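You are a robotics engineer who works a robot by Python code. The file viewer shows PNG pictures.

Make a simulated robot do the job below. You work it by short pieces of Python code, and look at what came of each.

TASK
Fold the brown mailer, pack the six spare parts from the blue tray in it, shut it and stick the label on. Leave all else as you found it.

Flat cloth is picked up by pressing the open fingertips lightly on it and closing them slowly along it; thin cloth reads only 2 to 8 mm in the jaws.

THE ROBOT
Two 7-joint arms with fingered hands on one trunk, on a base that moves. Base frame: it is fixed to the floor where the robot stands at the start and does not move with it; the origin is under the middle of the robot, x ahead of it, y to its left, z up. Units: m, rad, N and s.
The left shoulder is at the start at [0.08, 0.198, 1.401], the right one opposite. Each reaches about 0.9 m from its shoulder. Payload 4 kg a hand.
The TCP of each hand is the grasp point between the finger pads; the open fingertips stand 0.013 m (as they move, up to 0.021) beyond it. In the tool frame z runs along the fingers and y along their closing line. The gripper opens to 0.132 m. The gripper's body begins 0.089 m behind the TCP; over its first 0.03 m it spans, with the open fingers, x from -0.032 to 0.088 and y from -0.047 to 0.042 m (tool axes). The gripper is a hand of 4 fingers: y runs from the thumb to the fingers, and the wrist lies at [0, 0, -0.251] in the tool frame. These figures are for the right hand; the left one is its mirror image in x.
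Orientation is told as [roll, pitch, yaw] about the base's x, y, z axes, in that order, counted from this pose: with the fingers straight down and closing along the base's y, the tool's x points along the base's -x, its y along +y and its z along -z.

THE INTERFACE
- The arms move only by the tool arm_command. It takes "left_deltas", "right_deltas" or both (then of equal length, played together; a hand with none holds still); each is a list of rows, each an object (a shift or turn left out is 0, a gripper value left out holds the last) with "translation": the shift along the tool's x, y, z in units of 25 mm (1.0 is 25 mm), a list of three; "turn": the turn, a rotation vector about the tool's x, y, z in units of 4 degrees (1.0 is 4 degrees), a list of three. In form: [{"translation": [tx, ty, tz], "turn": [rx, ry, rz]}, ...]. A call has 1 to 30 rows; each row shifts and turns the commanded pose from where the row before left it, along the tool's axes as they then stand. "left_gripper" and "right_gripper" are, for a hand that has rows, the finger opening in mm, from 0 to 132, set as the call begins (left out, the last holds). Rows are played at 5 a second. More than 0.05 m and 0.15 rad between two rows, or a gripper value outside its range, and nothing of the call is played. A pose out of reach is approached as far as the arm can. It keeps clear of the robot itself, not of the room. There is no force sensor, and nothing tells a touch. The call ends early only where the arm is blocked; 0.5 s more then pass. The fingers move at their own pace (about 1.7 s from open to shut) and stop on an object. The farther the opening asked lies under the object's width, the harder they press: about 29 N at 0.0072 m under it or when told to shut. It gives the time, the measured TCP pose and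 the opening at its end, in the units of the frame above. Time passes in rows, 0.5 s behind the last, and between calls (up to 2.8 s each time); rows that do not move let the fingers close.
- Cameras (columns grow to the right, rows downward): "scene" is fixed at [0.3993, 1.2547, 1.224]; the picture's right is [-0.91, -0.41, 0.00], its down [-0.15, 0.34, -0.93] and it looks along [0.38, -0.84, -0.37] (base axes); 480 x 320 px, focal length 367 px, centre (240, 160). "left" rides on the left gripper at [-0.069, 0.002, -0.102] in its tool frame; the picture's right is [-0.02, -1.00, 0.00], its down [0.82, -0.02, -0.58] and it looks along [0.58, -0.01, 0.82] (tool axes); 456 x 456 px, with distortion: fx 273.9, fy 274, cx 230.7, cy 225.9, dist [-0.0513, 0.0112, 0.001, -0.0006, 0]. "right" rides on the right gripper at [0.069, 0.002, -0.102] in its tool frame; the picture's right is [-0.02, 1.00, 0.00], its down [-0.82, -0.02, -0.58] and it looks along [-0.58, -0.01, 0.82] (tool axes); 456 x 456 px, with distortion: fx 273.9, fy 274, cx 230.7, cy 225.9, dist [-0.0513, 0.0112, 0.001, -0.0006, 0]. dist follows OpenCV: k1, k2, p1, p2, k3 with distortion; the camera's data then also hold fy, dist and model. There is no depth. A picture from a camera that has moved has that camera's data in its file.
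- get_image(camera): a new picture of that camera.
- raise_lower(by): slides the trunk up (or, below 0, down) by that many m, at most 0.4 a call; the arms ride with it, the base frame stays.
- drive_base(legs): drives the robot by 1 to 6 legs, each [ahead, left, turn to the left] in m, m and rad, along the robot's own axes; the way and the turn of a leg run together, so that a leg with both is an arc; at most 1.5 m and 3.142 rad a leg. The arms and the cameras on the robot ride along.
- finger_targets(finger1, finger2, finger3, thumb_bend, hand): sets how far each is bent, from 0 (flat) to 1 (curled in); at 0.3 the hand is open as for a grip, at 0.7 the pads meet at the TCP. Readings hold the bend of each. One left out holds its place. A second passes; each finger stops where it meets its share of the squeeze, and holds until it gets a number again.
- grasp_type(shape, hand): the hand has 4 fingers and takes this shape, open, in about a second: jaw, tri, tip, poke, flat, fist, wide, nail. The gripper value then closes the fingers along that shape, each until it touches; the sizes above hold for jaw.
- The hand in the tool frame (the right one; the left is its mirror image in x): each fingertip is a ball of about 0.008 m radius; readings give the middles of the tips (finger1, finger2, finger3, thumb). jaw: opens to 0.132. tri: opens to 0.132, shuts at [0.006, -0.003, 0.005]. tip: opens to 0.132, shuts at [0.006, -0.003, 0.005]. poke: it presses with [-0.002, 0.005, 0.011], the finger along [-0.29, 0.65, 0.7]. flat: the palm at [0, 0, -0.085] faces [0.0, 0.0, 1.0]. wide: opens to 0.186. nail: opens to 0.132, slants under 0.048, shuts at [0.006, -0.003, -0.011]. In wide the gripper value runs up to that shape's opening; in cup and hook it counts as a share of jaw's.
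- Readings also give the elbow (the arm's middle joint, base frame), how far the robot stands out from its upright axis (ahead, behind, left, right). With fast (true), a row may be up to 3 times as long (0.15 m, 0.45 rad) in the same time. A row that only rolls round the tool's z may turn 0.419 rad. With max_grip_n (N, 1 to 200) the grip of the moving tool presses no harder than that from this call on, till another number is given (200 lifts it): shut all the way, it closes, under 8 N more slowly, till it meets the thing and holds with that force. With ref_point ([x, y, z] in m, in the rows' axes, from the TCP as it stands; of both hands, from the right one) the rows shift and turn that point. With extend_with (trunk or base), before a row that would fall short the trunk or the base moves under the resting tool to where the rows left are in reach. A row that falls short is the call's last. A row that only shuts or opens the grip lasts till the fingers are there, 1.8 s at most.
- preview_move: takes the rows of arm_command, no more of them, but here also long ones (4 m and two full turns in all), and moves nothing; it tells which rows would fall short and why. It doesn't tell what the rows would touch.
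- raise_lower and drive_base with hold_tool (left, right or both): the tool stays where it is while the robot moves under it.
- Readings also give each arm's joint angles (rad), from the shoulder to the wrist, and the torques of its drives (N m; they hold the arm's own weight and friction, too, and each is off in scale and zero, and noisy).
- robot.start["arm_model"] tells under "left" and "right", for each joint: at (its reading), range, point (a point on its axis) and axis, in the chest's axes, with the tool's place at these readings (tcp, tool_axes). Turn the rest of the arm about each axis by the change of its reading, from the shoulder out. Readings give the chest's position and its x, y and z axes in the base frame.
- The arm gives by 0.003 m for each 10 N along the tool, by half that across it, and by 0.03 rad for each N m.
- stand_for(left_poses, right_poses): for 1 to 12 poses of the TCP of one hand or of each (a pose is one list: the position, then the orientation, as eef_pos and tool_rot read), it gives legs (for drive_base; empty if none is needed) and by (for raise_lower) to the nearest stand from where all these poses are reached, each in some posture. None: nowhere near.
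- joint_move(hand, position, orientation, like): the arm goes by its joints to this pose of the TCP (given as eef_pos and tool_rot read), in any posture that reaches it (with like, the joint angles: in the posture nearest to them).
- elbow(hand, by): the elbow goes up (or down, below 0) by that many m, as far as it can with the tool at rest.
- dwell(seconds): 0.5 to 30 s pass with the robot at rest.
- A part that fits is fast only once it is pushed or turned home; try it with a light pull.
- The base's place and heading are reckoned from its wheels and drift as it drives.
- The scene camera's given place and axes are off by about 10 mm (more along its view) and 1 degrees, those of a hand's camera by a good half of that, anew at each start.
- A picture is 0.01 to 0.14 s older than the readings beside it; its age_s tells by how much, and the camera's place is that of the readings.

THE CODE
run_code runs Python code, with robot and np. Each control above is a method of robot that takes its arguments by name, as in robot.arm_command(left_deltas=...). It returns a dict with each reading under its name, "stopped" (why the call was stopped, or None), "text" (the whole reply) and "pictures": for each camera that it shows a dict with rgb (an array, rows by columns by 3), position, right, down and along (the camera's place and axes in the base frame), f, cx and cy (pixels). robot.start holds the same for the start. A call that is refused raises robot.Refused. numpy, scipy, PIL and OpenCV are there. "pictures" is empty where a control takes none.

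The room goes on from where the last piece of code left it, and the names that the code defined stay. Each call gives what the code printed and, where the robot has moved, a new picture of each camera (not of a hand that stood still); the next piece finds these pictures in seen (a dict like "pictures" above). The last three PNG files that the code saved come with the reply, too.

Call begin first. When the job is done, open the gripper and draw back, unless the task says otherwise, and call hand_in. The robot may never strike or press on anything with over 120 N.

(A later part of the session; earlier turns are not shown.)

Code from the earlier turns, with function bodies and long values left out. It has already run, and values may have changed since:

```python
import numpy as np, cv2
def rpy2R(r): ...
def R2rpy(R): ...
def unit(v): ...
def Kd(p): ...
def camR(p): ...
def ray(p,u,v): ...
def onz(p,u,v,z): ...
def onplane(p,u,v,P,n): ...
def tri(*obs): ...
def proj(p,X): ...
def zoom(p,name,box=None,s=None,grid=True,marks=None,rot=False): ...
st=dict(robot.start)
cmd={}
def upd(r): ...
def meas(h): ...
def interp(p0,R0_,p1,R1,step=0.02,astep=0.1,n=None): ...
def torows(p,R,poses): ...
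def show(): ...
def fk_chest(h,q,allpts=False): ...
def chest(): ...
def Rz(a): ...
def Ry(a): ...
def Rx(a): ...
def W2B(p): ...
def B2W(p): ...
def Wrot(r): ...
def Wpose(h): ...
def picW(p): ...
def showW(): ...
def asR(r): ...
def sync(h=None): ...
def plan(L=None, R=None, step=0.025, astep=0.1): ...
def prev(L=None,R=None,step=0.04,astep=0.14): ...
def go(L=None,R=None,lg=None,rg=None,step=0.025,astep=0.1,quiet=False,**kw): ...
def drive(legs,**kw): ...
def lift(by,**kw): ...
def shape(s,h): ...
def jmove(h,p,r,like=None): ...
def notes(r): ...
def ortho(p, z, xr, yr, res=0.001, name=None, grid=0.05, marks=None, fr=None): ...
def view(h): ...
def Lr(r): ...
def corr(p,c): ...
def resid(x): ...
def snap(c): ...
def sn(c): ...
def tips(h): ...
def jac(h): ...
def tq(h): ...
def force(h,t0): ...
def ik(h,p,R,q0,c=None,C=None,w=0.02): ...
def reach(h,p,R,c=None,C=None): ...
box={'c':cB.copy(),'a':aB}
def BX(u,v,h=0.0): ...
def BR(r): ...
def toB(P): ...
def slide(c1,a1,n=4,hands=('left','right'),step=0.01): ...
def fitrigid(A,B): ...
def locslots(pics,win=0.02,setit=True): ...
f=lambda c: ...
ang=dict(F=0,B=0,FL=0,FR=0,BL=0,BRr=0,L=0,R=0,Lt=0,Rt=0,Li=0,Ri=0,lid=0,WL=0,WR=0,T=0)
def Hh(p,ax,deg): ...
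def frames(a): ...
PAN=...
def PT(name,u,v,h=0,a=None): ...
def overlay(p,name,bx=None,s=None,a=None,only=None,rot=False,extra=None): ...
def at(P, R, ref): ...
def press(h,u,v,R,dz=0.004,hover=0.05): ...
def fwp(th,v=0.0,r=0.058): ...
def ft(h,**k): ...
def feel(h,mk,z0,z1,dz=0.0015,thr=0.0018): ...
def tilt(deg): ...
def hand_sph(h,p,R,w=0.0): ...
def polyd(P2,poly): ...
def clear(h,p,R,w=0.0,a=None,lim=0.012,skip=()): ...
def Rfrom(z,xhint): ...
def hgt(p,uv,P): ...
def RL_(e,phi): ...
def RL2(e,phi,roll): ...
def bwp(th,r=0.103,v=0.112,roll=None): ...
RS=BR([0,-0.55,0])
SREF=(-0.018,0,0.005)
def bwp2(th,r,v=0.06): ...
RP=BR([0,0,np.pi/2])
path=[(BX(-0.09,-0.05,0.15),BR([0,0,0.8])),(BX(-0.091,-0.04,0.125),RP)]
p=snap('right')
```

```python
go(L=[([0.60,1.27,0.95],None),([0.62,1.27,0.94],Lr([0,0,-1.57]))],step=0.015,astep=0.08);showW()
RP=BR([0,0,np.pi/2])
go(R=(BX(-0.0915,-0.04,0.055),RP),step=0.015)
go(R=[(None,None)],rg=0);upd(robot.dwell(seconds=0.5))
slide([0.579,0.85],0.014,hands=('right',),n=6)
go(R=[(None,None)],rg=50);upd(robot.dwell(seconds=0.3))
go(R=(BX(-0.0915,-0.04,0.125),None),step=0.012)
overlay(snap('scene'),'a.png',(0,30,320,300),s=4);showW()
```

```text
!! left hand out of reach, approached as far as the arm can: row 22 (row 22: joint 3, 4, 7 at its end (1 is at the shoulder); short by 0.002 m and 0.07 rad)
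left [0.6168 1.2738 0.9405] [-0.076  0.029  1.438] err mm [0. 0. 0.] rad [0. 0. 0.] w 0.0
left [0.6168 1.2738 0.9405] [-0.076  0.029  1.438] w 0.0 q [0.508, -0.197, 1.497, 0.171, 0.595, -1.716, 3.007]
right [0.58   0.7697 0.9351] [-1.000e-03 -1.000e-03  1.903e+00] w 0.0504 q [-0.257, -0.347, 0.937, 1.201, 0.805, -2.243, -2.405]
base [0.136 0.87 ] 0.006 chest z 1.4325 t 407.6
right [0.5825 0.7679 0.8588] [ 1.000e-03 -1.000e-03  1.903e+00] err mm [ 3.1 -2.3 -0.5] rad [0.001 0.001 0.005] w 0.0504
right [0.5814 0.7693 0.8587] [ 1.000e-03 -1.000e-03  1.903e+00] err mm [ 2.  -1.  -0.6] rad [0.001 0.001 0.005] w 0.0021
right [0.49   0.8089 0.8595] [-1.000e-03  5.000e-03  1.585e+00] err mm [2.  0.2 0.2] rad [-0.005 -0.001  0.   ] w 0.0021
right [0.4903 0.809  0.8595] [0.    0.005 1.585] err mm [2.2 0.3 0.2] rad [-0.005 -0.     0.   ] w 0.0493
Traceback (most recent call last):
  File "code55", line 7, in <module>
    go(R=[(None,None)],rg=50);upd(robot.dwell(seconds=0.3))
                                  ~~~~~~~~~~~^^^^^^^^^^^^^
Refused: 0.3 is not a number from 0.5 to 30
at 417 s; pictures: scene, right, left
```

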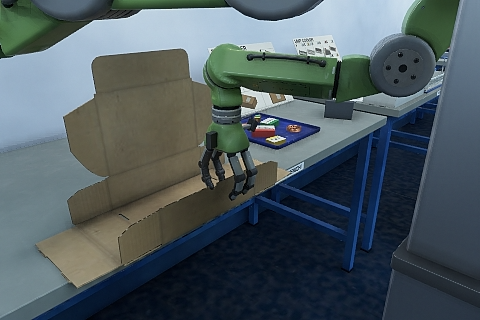

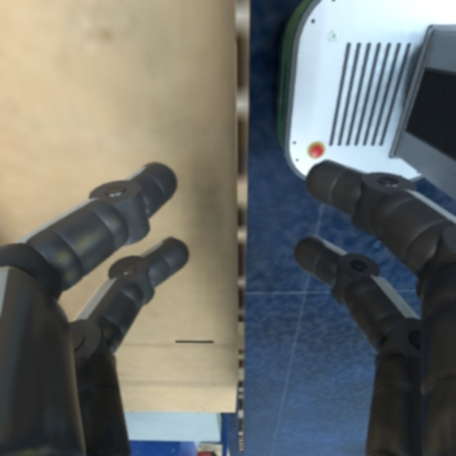

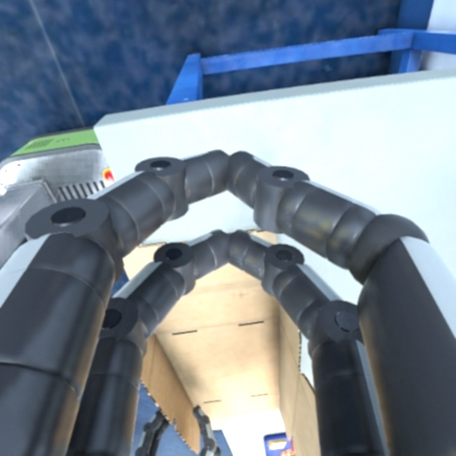

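```python
go(R=(BX(-0.0915,-0.04,0.125),None),step=0.012)
go(R=[(BX(-0.04,-0.03,0.13),BR([0,0,0.8])),(BX(-0.01,-0.02,0.13),BR([0,0,0]))],rg=132,L=[([0.60,1.22,0.95],[0,0,0]),([0.58,1.20,0.95],[0,0,-1.57])],step=0.015,astep=0.09)
p=snap('right');locslots([p]);overlay(snap('scene'),'a.png',(0,30,320,300),s=4);showW()
def RS_(s,e,phi,roll=0):
    # side pusher: s=+1 left hand, -1 right hand; points inward, down by e, toward -u by phi; camera up, rolled toward +u by roll
    e,phi,ro=np.radians([e,phi,roll]);z=[-np.cos(e)*np.sin(phi),-s*np.cos(e)*np.cos(phi),-np.sin(e)]
    return BR(Rfrom(z,[0,0,-s])@Rz(-s*ro))
def touch(h,name,a,R,u,v,w=0.0,side=-1,ref=(0,0,0.005),pans=None):
    # pose in which the hand just touches panel `name` (at angles a) from its outer (side=-1) or inner face, the tips near flat point (u,v)
    M=frames({**ang,**a})[name];n=Rz(box['a'])@M[:3,2]*side;P=BX(*(M@np.array([u,v,-0.0008,1]))[:3]);p,_=at(P,R,ref)
    C,r,N=hand_sph(h,p,R,w);Q=(toB(C)-M[:3,3])@M[:3,:3];dd=polyd(Q[:,:2],PAN[name]);m=dd<r
    d=((Q[m,2]+0.0008)*side-np.sqrt(r[m]**2-dd[m]**2)-0.0008).min();return (p-n*d,R)
EAR={('F',1):'FL',('F',-1):'FR',('B',1):'BL',('B',-1):'BRr'}
def earwp(fb,s,psi,r=0.062,hh=0.03):
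    h='left' if s>0 else 'right';k=-1 if fb=='F' else 1
    ph=k*np.interp(psi,[0,45,90,140],[38,20,0,-22]);e=np.interp(psi,[0,45,90,140],[42,42,45,52])
    return touch(h,EAR[fb,s],{EAR[fb,s]:psi},RS_(s,e,ph),k*(0.092+hh),s*(0.136+r))
for fb in'FB':
  for psi in(-10,0,20,45,70,90,115,140):
    w=earwp(fb,1,psi);o=reach('left',*w);print(fb,psi,toB(w[0]).round(3),clear('left',*w,a={EAR[fb,1]:psi,**({'FL':95} if fb=='B' else {})}),round(o[1],4),o[0].round(2))
```

```text
right [0.4891 0.8072 0.9311] [-1.000e-03  5.000e-03  1.585e+00] err mm [ 1.  -1.5  1.8] rad [-0.005 -0.001  0.   ] w 0.0494
left [0.5782 1.1989 0.9508] [-4.000e-03 -1.000e-03 -1.575e+00] err mm [-1.8 -1.1  0.8] rad [-0.001  0.004 -0.005] w 0.0
right [0.5701 0.8293 0.9348] [-0.003  0.002  0.009] err mm [ 0.8 -0.5  0.5] rad [-0.003  0.002 -0.005] w 0.1307
box [0.5815 0.8505] 0.0103 n 2 res mm [0.2 0.2]
left [0.5782 1.1989 0.9508] [-4.000e-03 -1.000e-03 -1.575e+00] w 0.0 q [0.344, -0.499, 1.47, 0.726, 0.717, -2.098, 0.36]
right [0.5701 0.8293 0.9348] [-0.003  0.002  0.009] w 0.1307 q [-0.414, -0.435, 1.274, 0.89, 0.742, -2.145, -0.414]
base [0.136 0.87 ] 0.006 chest z 1.4126 t 427.7
F -10 [-0.134  0.195  0.033] {'FL': ('fing1', 0)} 0.0 [ 0.82 -0.92  0.86  1.29  1.37 -1.75  0.19]
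F 0 [-0.122  0.201  0.033] {'FL': ('fing1', 0)} 0.0001 [ 0.79 -1.06  1.26  0.91  1.34 -1.62  0.05]
F 20 [-0.096  0.206  0.033] {'FL': ('fing1', 0), 'L': ('tip', 8), 'Lt': ('tip', 9), 'Li': ('fing0', 11)} 0.0001 [ 0.71 -0.88  1.25  0.79  1.35 -1.71  0.09]
F 45 [-0.064  0.199  0.032] {'table': ('tip', 9), 'FL': ('fing0', 0), 'L': ('tip', 7), 'Lt': ('tip', 11)} 0.0 [ 0.58 -0.66  1.2   0.64  1.36 -1.78  0.11]
F 70 [-0.041  0.181  0.032] {'table': ('tip', 9), 'FL': ('tip', 0), 'L': ('tip', 7)} 0.0 [ 0.45 -0.48  1.15  0.52  1.34 -1.83  0.11]
F 90 [-0.029  0.161  0.032] {'table': ('tip', 9), 'FL': ('tip', 0), 'L': ('tip', 7)} 0.0 [ 0.34 -0.35  1.1   0.45  1.32 -1.87  0.1 ]
F 115 [-0.025  0.134  0.032] {'table': ('tip', 10), 'base': ('tip', 9), 'FL': ('tip', 0), 'L': ('tip', 8)} 0.0 [ 0.21 -0.26  1.07  0.42  1.27 -1.9   0.09]
F 140 [-0.031  0.108  0.032] {'table': ('tip', 11), 'base': ('tip', 9), 'FL': ('fing1', 0)} 0.0 [ 0.08 -0.22  1.06  0.41  1.21 -1.93  0.07]
B -10 [0.136 0.195 0.031] {'table': ('tip', 8), 'BL': ('fing1', 0)} 0.0891 [ 0.2   0.63  0.22  0.41  1.25 -2.14 -0.12]
B 0 [0.124 0.201 0.032] {'table': ('tip', 8), 'BL': ('fing1', 0)} 0.0818 [ 0.21  0.63  0.24  0.38  1.25 -2.15 -0.14]
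B 20 [0.098 0.207 0.032] {'table': ('tip', 9), 'BL': ('fing1', 0), 'L': ('tip', 9), 'Lt': ('tip', 10), 'Li': ('fing0', 11)} 0.05 [ 0.26  0.7   0.18  0.24  1.23 -2.03 -0.19]
B 45 [0.066 0.199 0.033] {'table': ('tip', 10), 'BL': ('fing0', 0), 'L': ('tip', 9), 'Lt': ('tip', 12)} 0.0086 [ 0.31  0.91 -0.21  0.33  1.26 -1.94 -0.2 ]
B 70 [0.043 0.182 0.034] {'table': ('tip', 12), 'BL': ('tip', 0), 'L': ('tip', 10)} 0.0001 [ 0.32  0.26  0.68  0.18  1.31 -1.9  -0.03]
B 90 [0.031 0.161 0.035] {'BL': ('tip', 0), 'L': ('tip', 11)} 0.0001 [ 0.29 -0.05  0.92  0.32  1.31 -1.81  0.09]
B 115 [0.027 0.134 0.035] {'base': ('tip', 12), 'BL': ('tip', 0), 'FL': ('fing1', -4), 'L': ('tip', 12)} 0.0 [ 0.22 -0.33  1.07  0.52  1.23 -1.62  0.26]
B 140 [0.033 0.107 0.035] {'BL': ('fing1', 0), 'FL': ('fing2', -9)} 0.0 [ 0.09 -0.47  1.13  0.65  1.09 -1.4   0.46]
at 428 s; pictures: scene, right, left, a.png
```

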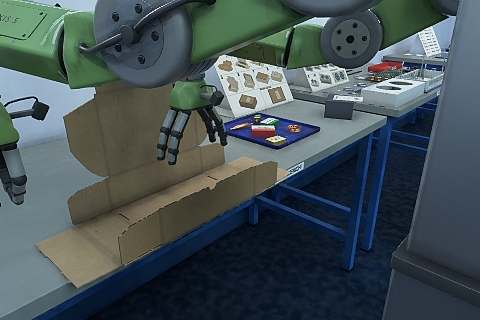

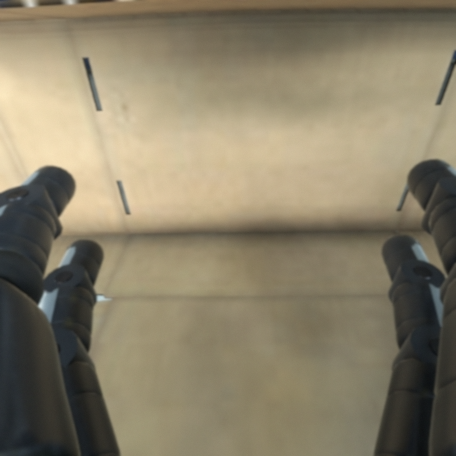

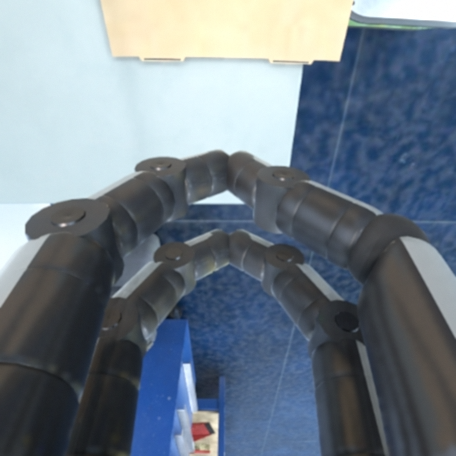

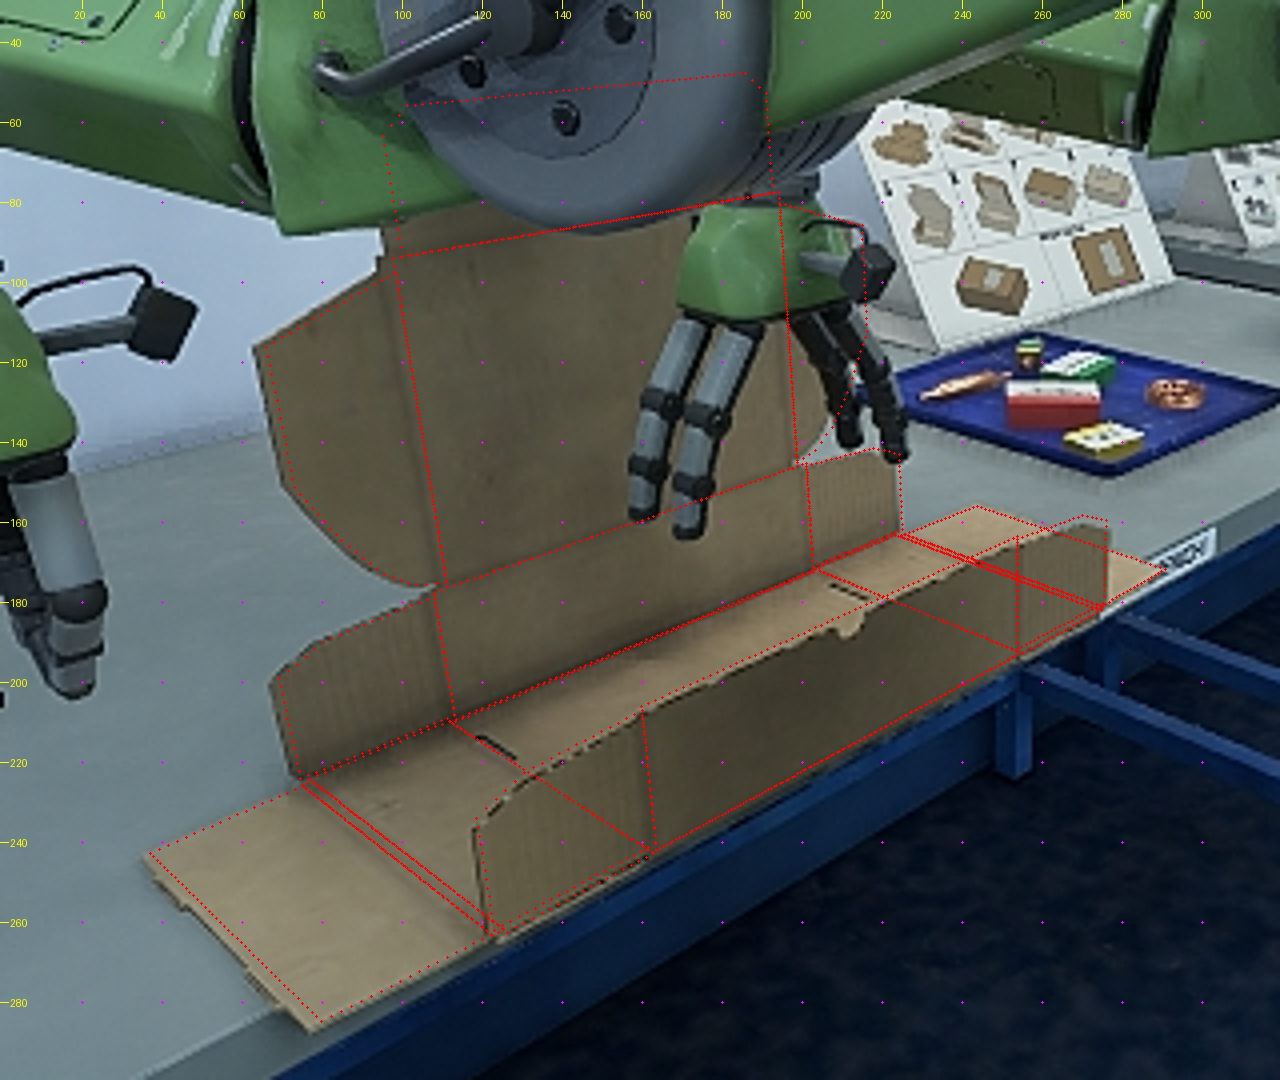

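```python
def earwp(fb,s,psi,hh=0.028):
    h='left' if s>0 else 'right';k=-1 if fb=='F' else 1
    ph=k*np.interp(psi,[0,45,90,140],[8,8,0,-22]);e=np.interp(psi,[0,45,90,140],[40,42,45,52]);r=np.interp(psi,[0,60,140],[0.07,0.062,0.055])
    return touch(h,EAR[fb,s],{EAR[fb,s]:psi},RS_(s,e,ph),k*(0.092+hh),s*(0.136+r))
for fb in'FB':
  for psi in(-12,0,20,45,90,140):
    w=earwp(fb,1,psi);o=reach('left',*w);print(fb,psi,toB(w[0]).round(3),clear('left',*w,a={EAR[fb,1]:psi},lim=0.006),round(o[1],4))
press('right',-0.018,-0.045,BR([0,0,0]),dz=0.007)
w0=earwp('B',1,-12);dv=Rz(box['a'])@np.array([0,1.,0])
app=[(w0[0]+0.06*dv+[0,0,0.06],w0[1]),w0]
if prev(L=app+[earwp('B',1,t) for t in range(0,141,15)]):
    go(L=app,step=0.015,astep=0.08)
    go(L=[earwp('B',1,t) for t in range(0,91,15)],step=0.008)
    overlay(snap('scene'),'a.png',(0,30,320,300),s=4,a=dict(BL=90))
```

```text
F -12 [-0.146  0.2    0.031] {'FL': ('fing1', 0)} 0.0
F 0 [-0.128  0.21   0.031] {'FL': ('fing1', 0)} 0.0001
F 20 [-0.097  0.213  0.031] {'FL': ('fing1', 0), 'L': ('tip', 6), 'Lt': ('tip', 6)} 0.0001
F 45 [-0.064  0.202  0.03 ] {'FL': ('fing1', 0), 'L': ('tip', 5)} 0.0
F 90 [-0.032  0.161  0.03 ] {'FL': ('tip', 0), 'L': ('tip', 5)} 0.0
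F 140 [-0.035  0.113  0.03 ] {'FL': ('fing1', 0)} 0.0
B -12 [0.15  0.199 0.028] {'table': ('tip', 5), 'BL': ('fing2', 0)} 0.0516
B 0 [0.132 0.21  0.029] {'table': ('tip', 6), 'BL': ('fing1', 0)} 0.039
B 20 [0.099 0.213 0.03 ] {'BL': ('fing1', 0), 'L': ('tip', 6)} 0.0156
B 45 [0.066 0.203 0.031] {'BL': ('fing1', 0)} 0.0001
B 90 [0.034 0.161 0.033] {'BL': ('tip', 0)} 0.0001
B 140 [0.037 0.113 0.033] {'BL': ('fing1', 0)} 0.0
right [0.5655 0.8064 0.815 ] [ 0.    -0.003  0.01 ] err mm [1.6 1.2 5.7] rad [ 0.    -0.003 -0.   ] w 0.1316
force [ 1.   2.  -8.5]
left hand would fall short: row 6, 7, 8, 9, 10 (row 6: the arm is stretched; short by 0.004 m and 0.017 rad; another posture of the arm reaches the last pose; with extend_with the robot looks for a place from which the rows are in reach)
at 431 s; pictures: scene, right
```

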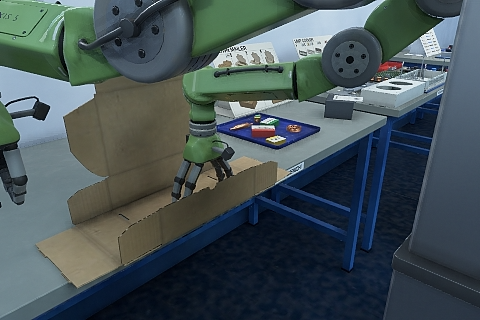

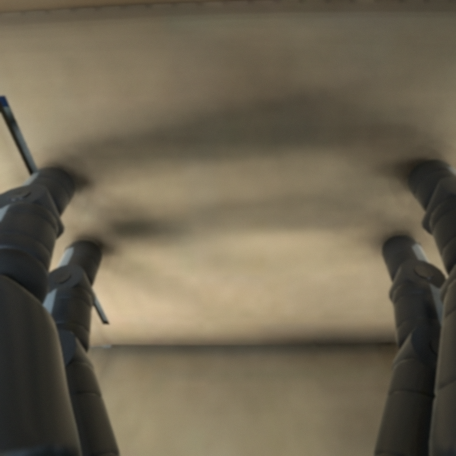

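```python
w0=earwp('F',1,-14)
app=[(BX(-0.08,0.32,0.14),RS_(1,60,0)),(w0[0]+0.06*dv+[0,0,0.06],w0[1]),w0]
if prev(L=app+[earwp('F',1,t) for t in range(0,141,15)]):
    go(L=app,step=0.015,astep=0.08)
    go(L=[earwp('F',1,t) for t in range(0,91,15)],step=0.008)
    overlay(snap('scene'),'a.png',(0,30,320,300),s=4,a=dict(FL=90))
```

```text
every row is in reach
STOPPED: stopped in row 11 (left hand): the arm was blocked (arm near the robot's body); the commanded pose is now the measured one
!! stopped in row 11 (left hand): the arm was blocked (arm near the robot's body); the commanded pose is now the measured one
left [0.4814 1.1543 0.9323] [ 0.008 -0.612 -1.527] err mm [0. 0. 0.] rad [0. 0. 0.] w 0.0
STOPPED: stopped in row 6 (left hand): the arm was blocked (arm near the robot's body); the commanded pose is now the measured one
!! stopped in row 6 (left hand): the arm was blocked (arm near the robot's body); the commanded pose is now the measured one
left [0.4746 1.1316 0.9122] [ 0.015 -0.671 -1.51 ] err mm [0. 0. 0.] rad [0. 0. 0.] w 0.0
at 436 s; pictures: scene, left, a.png
```

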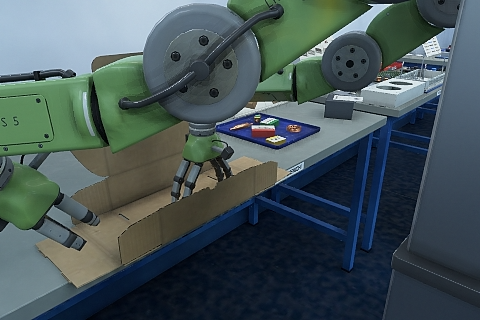

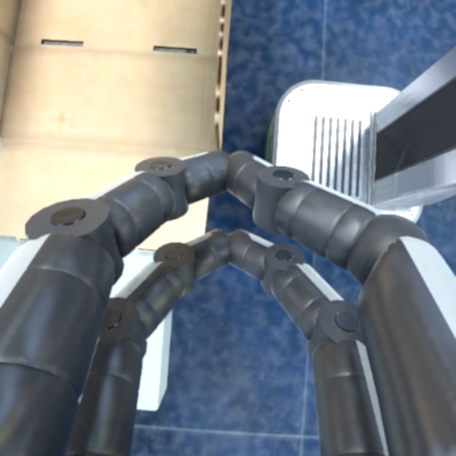

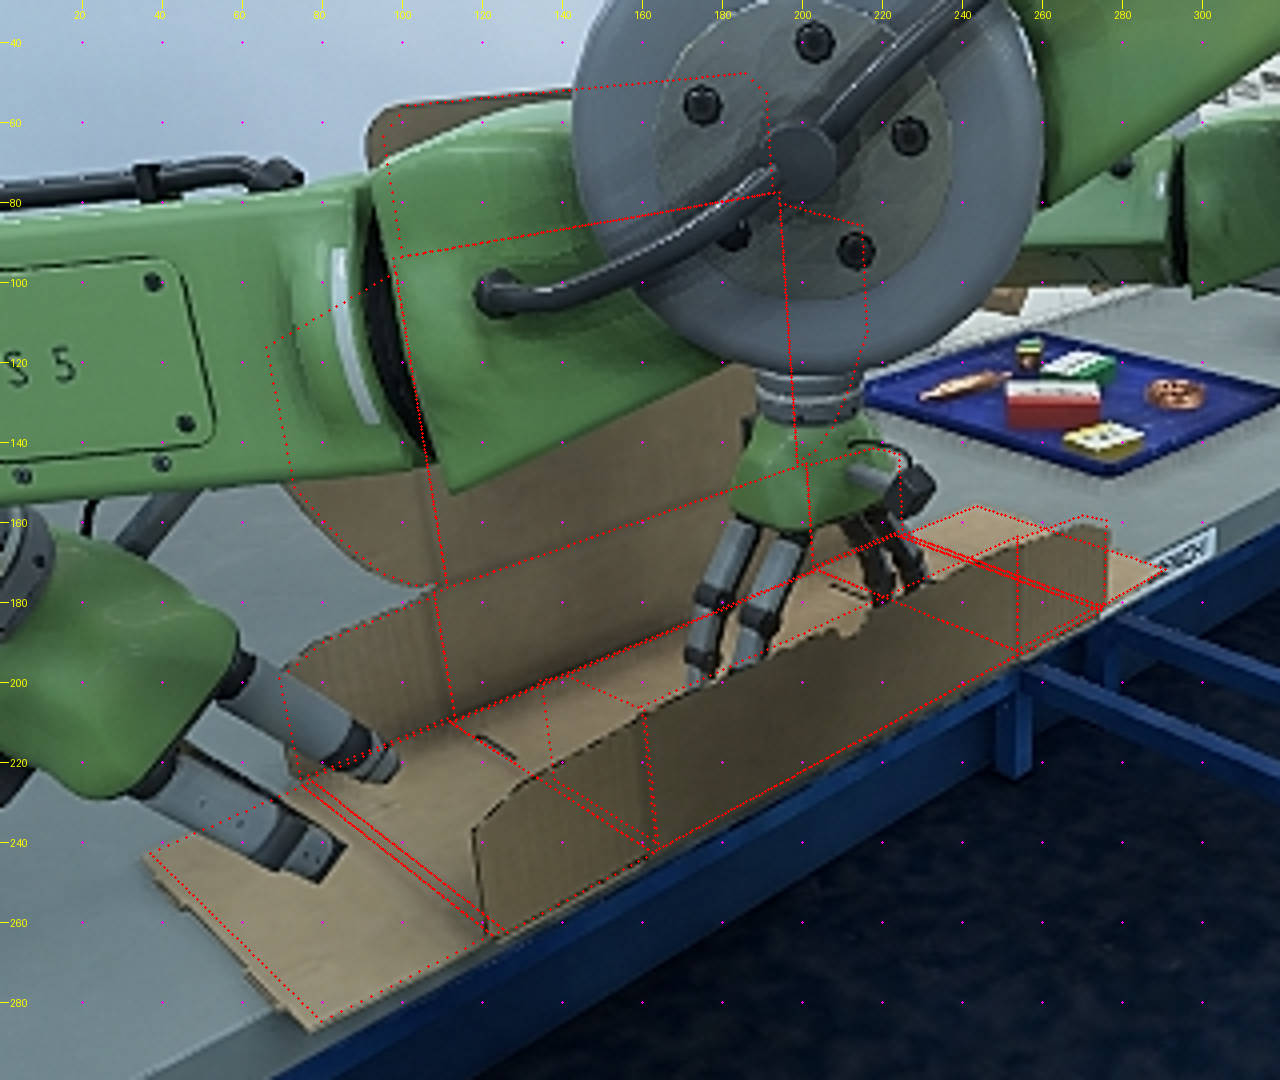

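```python
_go=go
class Halt(Exception): pass
def go(*a,soft=False,**k):
    ok=_go(*a,**k)
    if not ok and not soft: showW();raise Halt('move fell short')
    return ok
showW();print(B2W(st['left_elbow']))
r=notes(upd(robot.elbow(hand='left',by=-0.05)));showW();print(B2W(st['left_elbow']))
```

```text
left [0.4746 1.1316 0.9122] [ 0.015 -0.671 -1.51 ] w 0.0 q [0.724, -0.721, 1.473, 0.717, 1.442, -2.382, 0.286]
right [0.5683 0.8055 0.816 ] [-0.001 -0.005  0.013] w 0.1315 q [-0.36, -0.372, 1.051, 0.782, 0.541, -1.754, -0.672]
base [0.136 0.87 ] 0.006 chest z 1.4002 t 435.8
[0.2378711  1.08627035 1.1794    ]
left [0.4748 1.1316 0.9122] [ 0.015 -0.671 -1.51 ] w 0.0 q [0.724, -0.721, 1.473, 0.716, 1.442, -2.382, 0.286]
right [0.568  0.8051 0.8164] [-0.001 -0.007  0.013] w 0.1299 q [-0.36, -0.372, 1.051, 0.782, 0.539, -1.752, -0.672]
base [0.136 0.87 ] 0.006 chest z 1.4002 t 436.7
[0.2378711  1.08627035 1.1794    ]
at 437 s; pictures: scene
```

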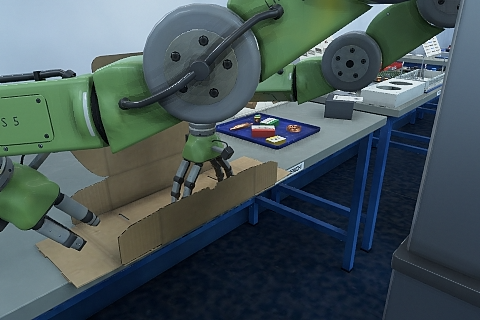

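```python
go(R=(BX(-0.018,-0.045,0.13),None),L=(BX(-0.05,0.32,0.13),None),step=0.015)
drive([[-0.07,0.0,0]])
go(R=(BX(-0.01,0.0,0.14),BR([0,0,0])),L=(BX(-0.12,0.32,0.13),RS_(1,50,0)),step=0.015)
locslots([snap('right')]);showW()
press('right',-0.018,-0.045,BR([0,0,0]),dz=0.007,hover=0.13)
w0=earwp('F',1,-14)
app=[(w0[0]+0.06*dv+[0,0,0.06],w0[1]),w0]
go(L=app,step=0.015,astep=0.08)
go(L=[earwp('F',1,t) for t in range(0,91,15)],step=0.008)
overlay(snap('scene'),'a.png',(0,30,320,300),s=4,a=dict(FL=90));showW()
```

```text
left [0.5287 1.1705 0.9346] [ 0.015 -0.671 -1.51 ] err mm [0.6 0.6 0.3] rad [0. 0. 0.] w 0.0
right [0.5616 0.8048 0.9354] [-0.001 -0.007  0.013] err mm [-2.3 -0.4  1.1] rad [ 0.    -0.002  0.   ] w 0.1314
left [0.462  1.1712 0.9323] [ 0.    -0.691 -1.558] err mm [ 3.9  2.  -2. ] rad [0.007 0.    0.002] w 0.0
right [0.5754 0.8506 0.9427] [-0.002  0.001  0.011] err mm [ 4.   0.2 -1.6] rad [-0.002  0.001  0.001] w 0.1314
box [0.5815 0.8514] 0.0091 n 4 res mm [0.4 0.6 0.3 0.5]
left [0.462  1.1712 0.9323] [ 0.    -0.691 -1.558] w 0.0 q [0.689, -0.316, 1.34, 0.44, 1.482, -2.435, 0.312]
right [0.5754 0.8506 0.9427] [-0.002  0.001  0.011] w 0.1314 q [-0.394, -0.077, 1.199, 0.536, 0.681, -2.039, -0.496]
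base [0.067 0.865] 0.009 chest z 1.4117 t 442.5
right [0.569  0.806  0.8137] [ 0.003 -0.007  0.013] err mm [ 5.1 -0.3  4.4] rad [ 0.003 -0.007  0.004] w 0.1303
force [  0.8   1.7 -12.9]
left [0.4354 1.0473 0.8333] [-0.007 -0.869 -1.417] err mm [ 4.  -0.7 -2.4] rad [ 0.003  0.005 -0.   ] w 0.0
left [0.5519 1.0137 0.8322] [-0.008 -0.782 -1.553] err mm [ 4.   1.4 -1.8] rad [0.003 0.006 0.003] w 0.0
left [0.5519 1.0137 0.8322] [-0.008 -0.782 -1.553] w 0.0 q [0.29, 0.066, 0.752, 0.351, 1.302, -1.789, 0.08]
right [0.5686 0.8078 0.8141] [-0.001 -0.003  0.013] w 0.1321 q [-0.305, 0.002, 0.864, 0.478, 0.475, -1.6, -0.794]
base [0.067 0.865] 0.009 chest z 1.4181 t 456.5
at 456 s; pictures: scene, left, a.png
```

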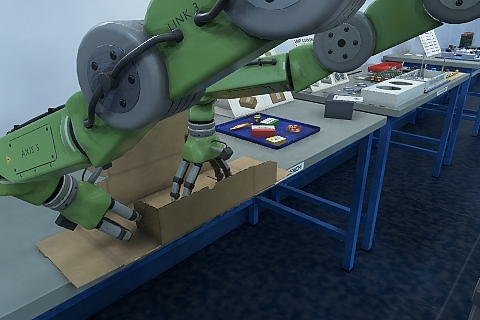

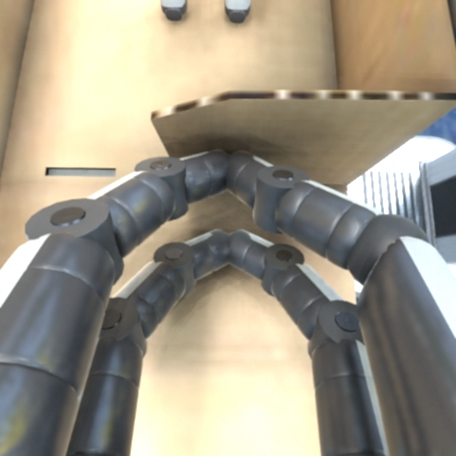

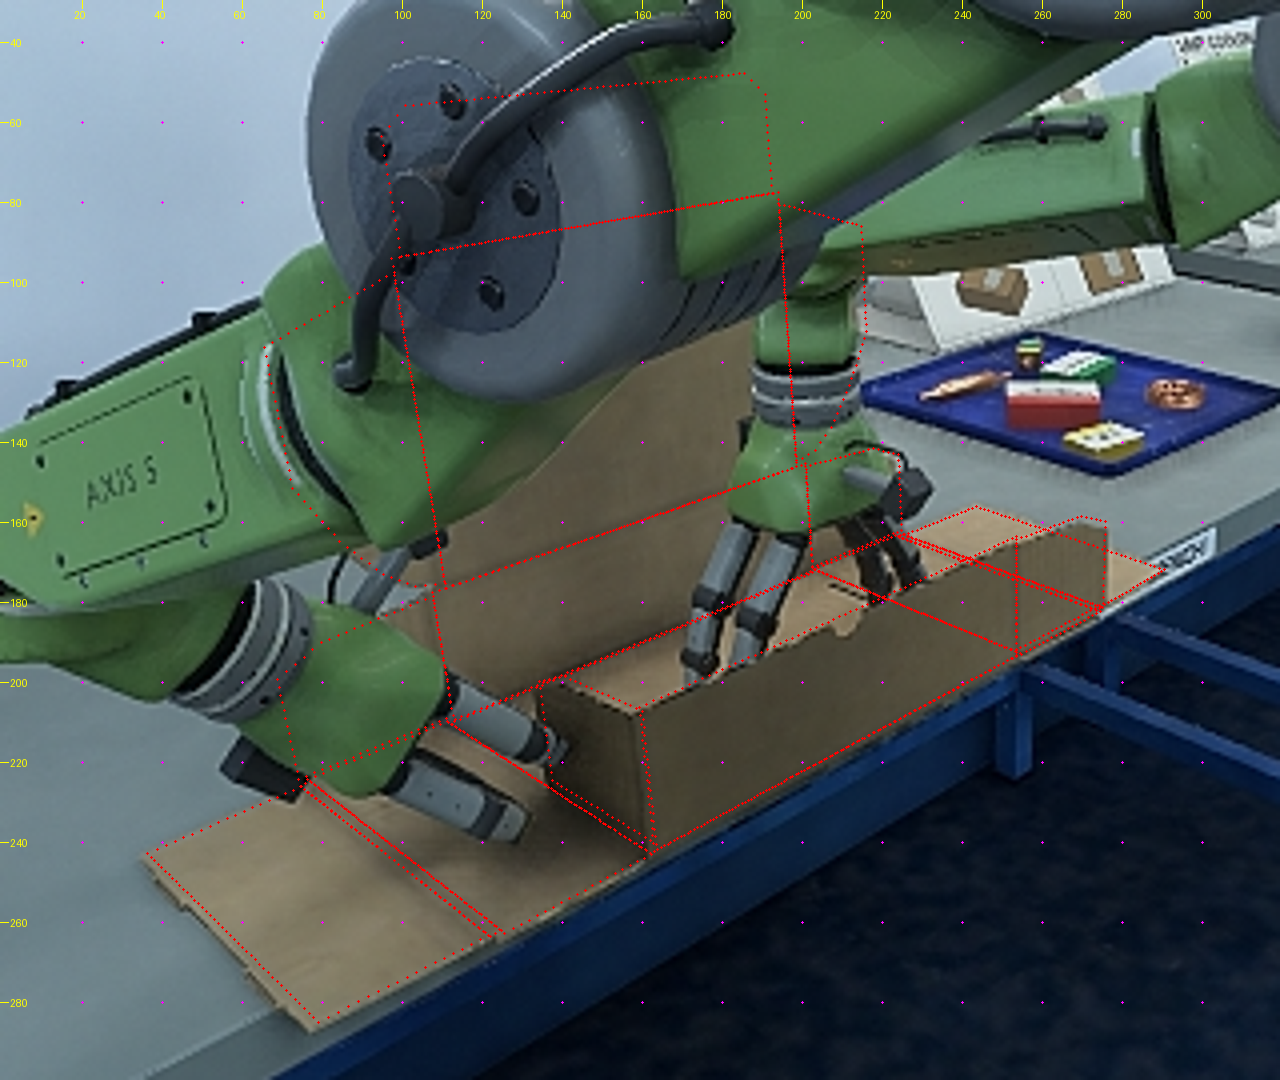

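```python
for h in cmd: cmd[h]=(cmd[h][0]+np.array([0.0036,0.0005,-0.001]),cmd[h][1])
def rest(t=0.5): upd(robot.dwell(seconds=t))
def drive(legs,**kw):
    r=notes(upd(robot.drive_base(legs=legs,**kw)));rest(1.0);sync();return r
def lift(by,**kw):
    r=notes(upd(robot.raise_lower(by=by,**kw)));rest(0.7);sync();return r
go(L=[earwp('F',1,t) for t in(105,120,132,142)],step=0.008)
overlay(snap('left'),'a.png',s=2,a=dict(FL=142),only=('FL','base','F'))
go(L=[earwp('F',1,t) for t in(130,115,100,85,70)],step=0.01)
overlay(snap('left'),'b.png',s=2,a=dict(FL=95),only=('FL','base','F'))
```

```text
left [0.5446 0.9627 0.8343] [-0.006 -0.665 -1.939] err mm [-0.2 -0.2 -0.2] rad [0.    0.005 0.003] w 0.0
left [0.5378 1.0306 0.832 ] [-0.003 -0.814 -1.497] err mm [-0.2 -1.7 -2.1] rad [-0.005  0.002  0.   ] w 0.0
at 461 s; pictures: scene, left, a.png, b.png
```

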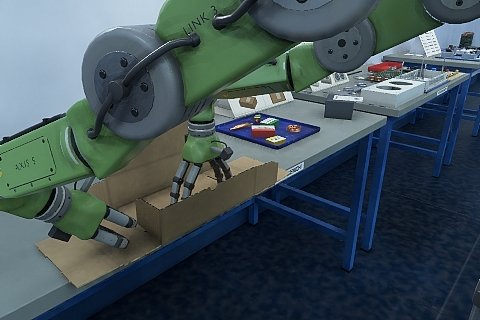

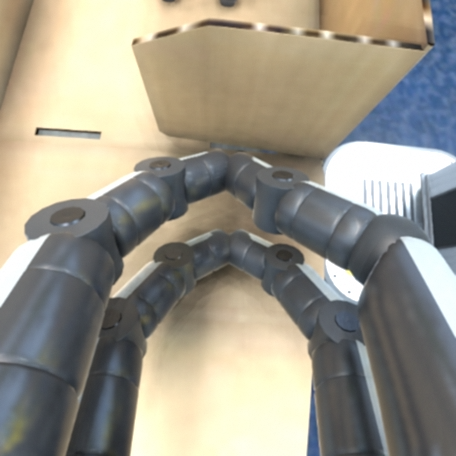

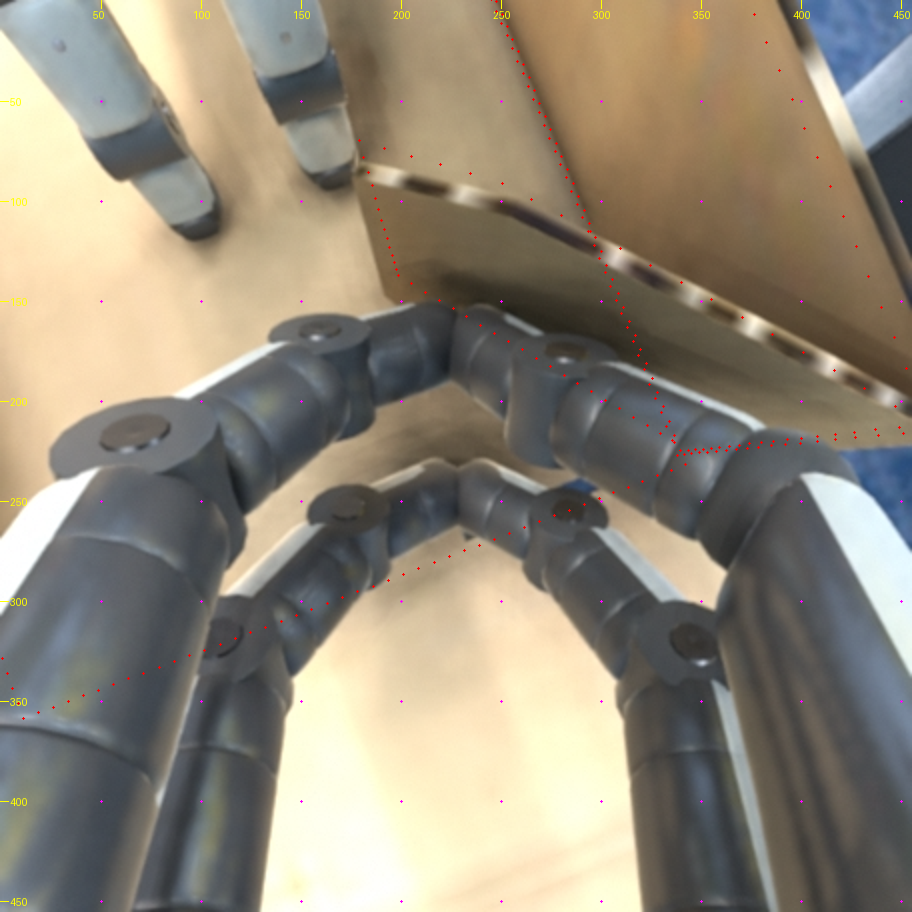

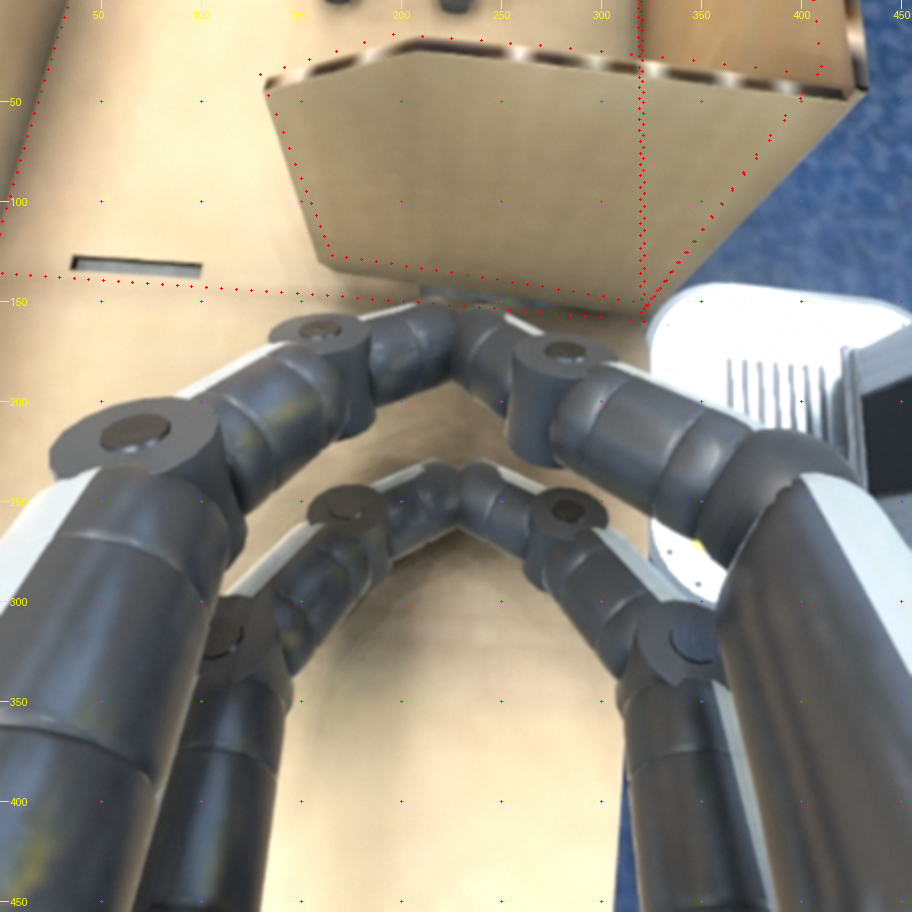

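```python
ang['FL']=94;ang['F']=89
def out(h,dvv,dz):
    s=1 if h=='left' else -1;return (cmd[h][0]+s*dvv*Rz(box['a'])[:,1]+[0,0,dz],None)
go(L=out('left',0.06,0.10),R=out('right',0,0.125),step=0.015)
go(R=[(BX(-0.05,-0.20,0.14),BR([0,0,-0.8])),(BX(-0.12,-0.32,0.13),RS_(-1,50,0))],L=[(BX(-0.03,0.15,0.14),BR([0,0,-2.2])),(BX(-0.01,0.0,0.14),BR(Lr([0,0,0])))],lg=132,rg=0,step=0.015,astep=0.08)
locslots([snap('left')])
press('left',-0.018,0.025,BR(Lr([0,0,0])),dz=0.007,hover=0.13)
def foldear(fb,s,top=142):
    h='left' if s>0 else 'right';k='L' if s>0 else 'R';w0=earwp(fb,s,-14);n=EAR[fb,s]
    app=[(w0[0]+s*0.06*Rz(box['a'])[:,1]+[0,0,0.06],w0[1]),w0]
    arc=[earwp(fb,s,t) for t in list(range(0,121,15))+[132,top]]
    if not prev(**{k:app+arc}): raise Halt('preview')
    go(**{k:app},step=0.015,astep=0.08);go(**{k:arc},step=0.008)
    overlay(snap(h),'a.png',s=2,a={n:top},only=(n,'base',fb))
    go(**{k:[earwp(fb,s,t) for t in(130,115,100,85,70)]},step=0.01)
    overlay(snap(h),'b.png',s=2,a={n:95},only=(n,'base',fb))
foldear('F',-1)
```

```text
left [0.5378 1.0926 0.9317] [-0.006 -0.812 -1.497] err mm [ 0.3  0.3 -2.4] rad [-0.004  0.004 -0.002] w 0.0
right [0.5668 0.8067 0.9316] [-0.001 -0.001  0.01 ] err mm [-0.7 -0.  -1.7] rad [-0.001 -0.001  0.001] w 0.1321
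left [0.5708 0.8517 0.9452] [-5.000e-03 -3.000e-03 -3.126e+00] err mm [-0.7  0.3  0.9] rad [0.005 0.003 0.006] w 0.1318
right [0.4641 0.5292 0.9322] [ 0.     0.698 -1.562] err mm [-0.3 -1.1 -2.1] rad [-0. -0. -0.] w 0.0
box [0.582  0.8522] 0.0075 n 3 res mm [0.6 0.5 0.4]
left [0.5649 0.8776 0.8132] [ 1.000e-03  2.000e-03 -3.129e+00] err mm [1.1 0.4 3.9] rad [-0.001 -0.002  0.005] w 0.1319
force [  4.6  -2.3 -13.8]
every row is in reach
right [0.4314 0.6535 0.8339] [-0.007  0.875 -1.703] err mm [-0.3 -0.3  0.2] rad [0.003 0.004 0.005] w 0.0
right [0.5451 0.7408 0.8348] [-0.002  0.67  -1.181] err mm [-0.7  0.2 -1.6] rad [ 0.006  0.004 -0.   ] w 0.0
right [0.541  0.6707 0.8345] [-0.003  0.814 -1.624] err mm [ 0.5  0.2 -1.3] rad [0.005 0.002 0.004] w 0.0
at 487 s; pictures: scene, right, left, a.png, b.png
```

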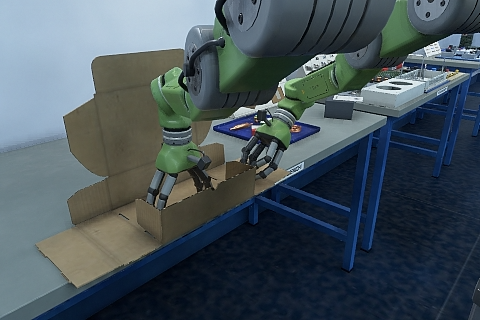

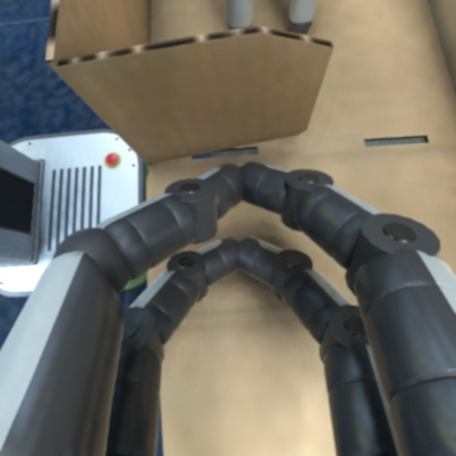

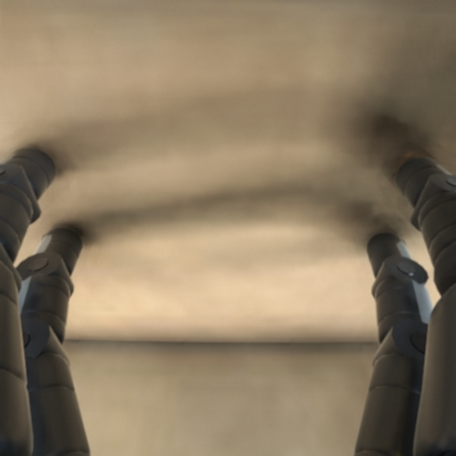

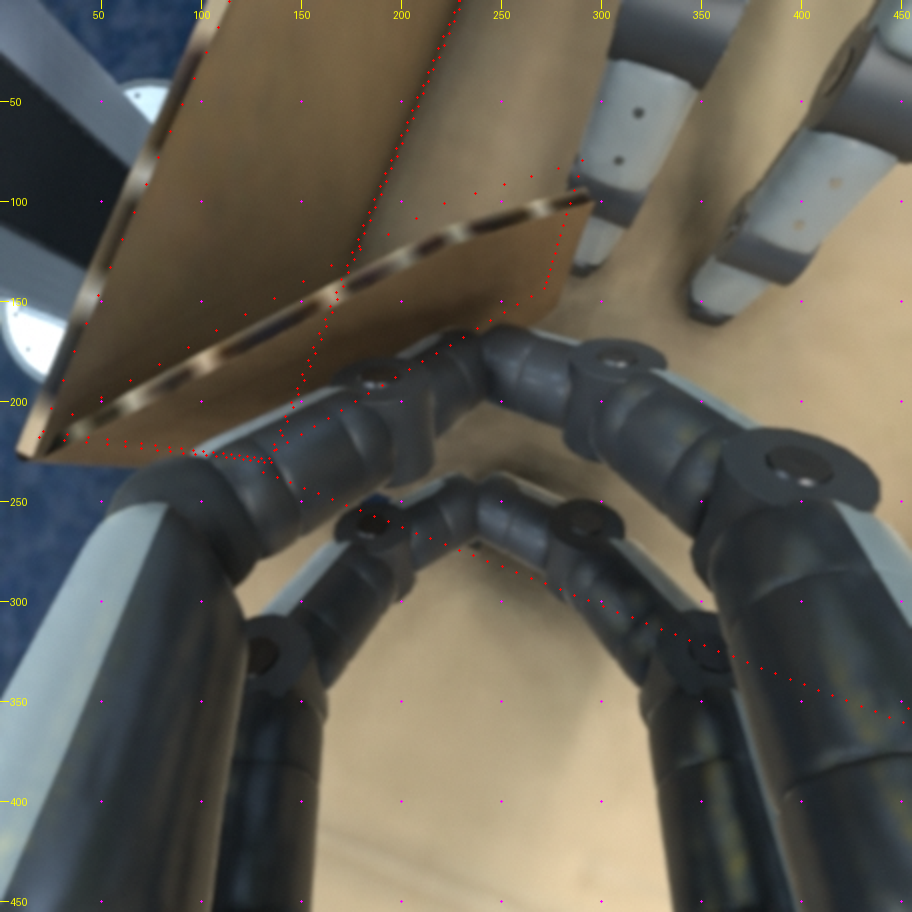

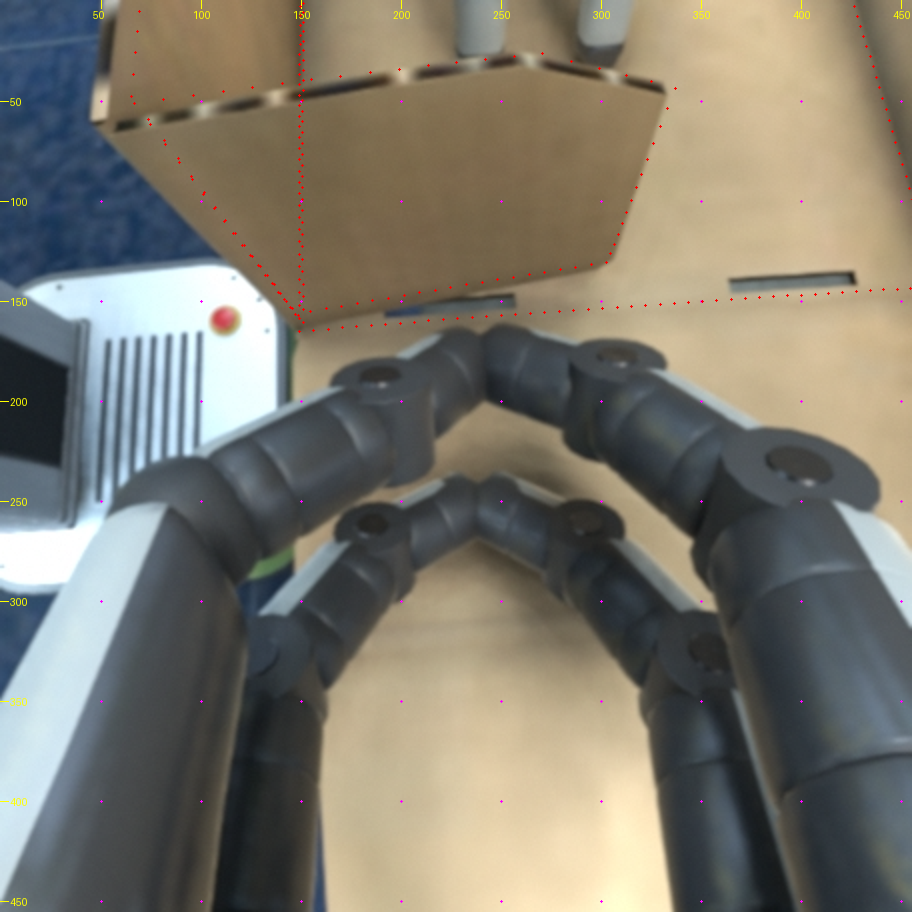

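```python
ang['FR']=95
go(R=out('right',0.08,0.10),L=out('left',0,0.125),step=0.015)
go(L=(BX(-0.14,0.03,0.135),None),R=(BX(-0.04,-0.32,0.12),RS_(-1,45,5)),step=0.015)
drive([[0.13,-0.02,0]]);showW()
go(L=(BX(-0.01,0.0,0.135),BR(Lr([0,0,0]))),step=0.012)
locslots([snap('left')])
press('left',-0.018,0.025,BR(Lr([0,0,0])),dz=0.007,hover=0.13)
go(R=(BX(0.15,-0.30,0.11),RS_(-1,42,8)),step=0.015)
foldear('B',-1)
```

```text
left [0.5642 0.8784 0.933 ] [-2.000e-03 -1.000e-03 -3.129e+00] err mm [ 0.4  1.3 -1.3] rad [0.002 0.001 0.005] w 0.1316
right [0.5422 0.5896 0.9336] [-0.005  0.812 -1.626] err mm [ 1.  -1.  -2.2] rad [0.004 0.003 0.003] w 0.0
left [0.4421 0.8817 0.9413] [-2.000e-03  1.000e-03 -3.128e+00] err mm [0.3 0.5 2. ] rad [ 0.002 -0.001  0.006] w 0.1316
right [0.5458 0.5307 0.9225] [ 1.000e-03  7.910e-01 -1.479e+00] err mm [ 1.3 -1.2 -1.8] rad [ 0.006 -0.    -0.004] w 0.0
left [0.5733 0.8639 0.941 ] [-3.000e-03  2.000e-03 -3.126e+00] w 0.1316 q [-0.56, -0.698, 1.522, 0.883, 0.723, -2.112, -0.281]
right [0.6775 0.5114 0.9218] [-0.006  0.786 -1.474] w 0.0 q [0.66, 0.41, 0.784, 0.094, 1.428, -2.332, 0.112]
base [0.199 0.847] 0.013 chest z 1.4024 t 494.2
left [0.5734 0.8535 0.9391] [-3.000e-03 -3.000e-03 -3.135e+00] err mm [ 1.4  1.3 -0.2] rad [ 0.003  0.003 -0.001] w 0.1316
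box [0.5824 0.8524] 0.0098 n 2 res mm [0.1 0.1]
left [0.5659 0.8764 0.8143] [ 3.000e-03  2.000e-03 -3.138e+00] err mm [ 1.8 -0.8  5. ] rad [-0.003 -0.002 -0.006] w 0.1316
force [  6.3  -1.8 -15.7]
right [0.734  0.553  0.9159] [ 0.004  0.835 -1.424] err mm [-1.3 -0.9  1.6] rad [-0.002 -0.003 -0.006] w 0.0
right hand would fall short: row 4, 5 (row 4: the arm is stretched; short by 0.01 m and 0.0 rad; another posture of the arm reaches the last pose; with extend_with the robot looks for a place from which the rows are in reach)
Traceback (most recent call last):
  File "code63", line 10, in <module>
    foldear('B',-1)
    ~~~~~~~^^^^^^^^
  File "code62", line 13, in foldear
    if not prev(**{k:app+arc}): raise Halt('preview')
                                ^^^^^^^^^^^^^^^^^^^^^
Halt: preview
at 502 s; pictures: scene, right
```

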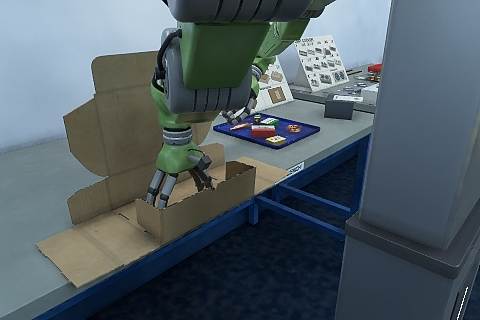

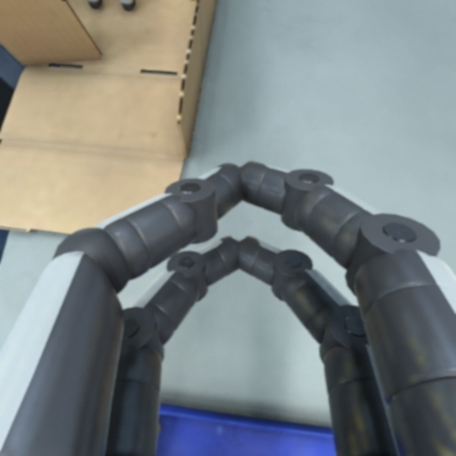

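```python
def earwp(fb,s,psi,hh=0.029):
    h='left' if s>0 else 'right';k=-1 if fb=='F' else 1
    ph=k*np.interp(psi,[0,45,90,140],[0,5,0,-22]);e=np.interp(psi,[0,45,90,140],[44,43,45,52]);r=np.interp(psi,[0,60,140],[0.07,0.062,0.055])
    return touch(h,EAR[fb,s],{EAR[fb,s]:max(psi,-9)},RS_(s,e,ph),k*(0.092+hh),s*(0.136+r))
for psi in(-14,0,15,30,45): print(psi,clear('right',*earwp('B',-1,psi),a={'BRr':psi},lim=0.01))
foldear('B',-1)
```

```text
-14 {'table': ('tip', 7), 'BRr': ('fing1', -5)}
0 {'table': ('tip', 7), 'BRr': ('fing1', 0)}
15 {'table': ('tip', 8), 'BRr': ('fing1', 0)}
30 {'table': ('tip', 9), 'BRr': ('fing1', 0), 'R': ('tip', 7), 'Rt': ('tip', 7), 'Ri': ('tip', 8)}
45 {'table': ('tip', 10), 'BRr': ('fing1', 0), 'R': ('tip', 8), 'Rt': ('tip', 9)}
every row is in reach
right [0.7328 0.6526 0.835 ] [ 0.004  0.803 -1.56 ] err mm [0.5 0.4 1. ] rad [ 0.    -0.003 -0.002] w 0.0
right [0.6217 0.7418 0.8397] [-1.000e-03  6.660e-01 -1.949e+00] err mm [0.4 0.3 1.4] rad [ 0.003 -0.    -0.003] w 0.0
right [0.6282 0.6716 0.8379] [ 0.002  0.8   -1.525] err mm [0.7 0.3 0.2] rad [-0.001 -0.001 -0.004] w 0.0
at 514 s; pictures: scene, right, a.png, b.png
```

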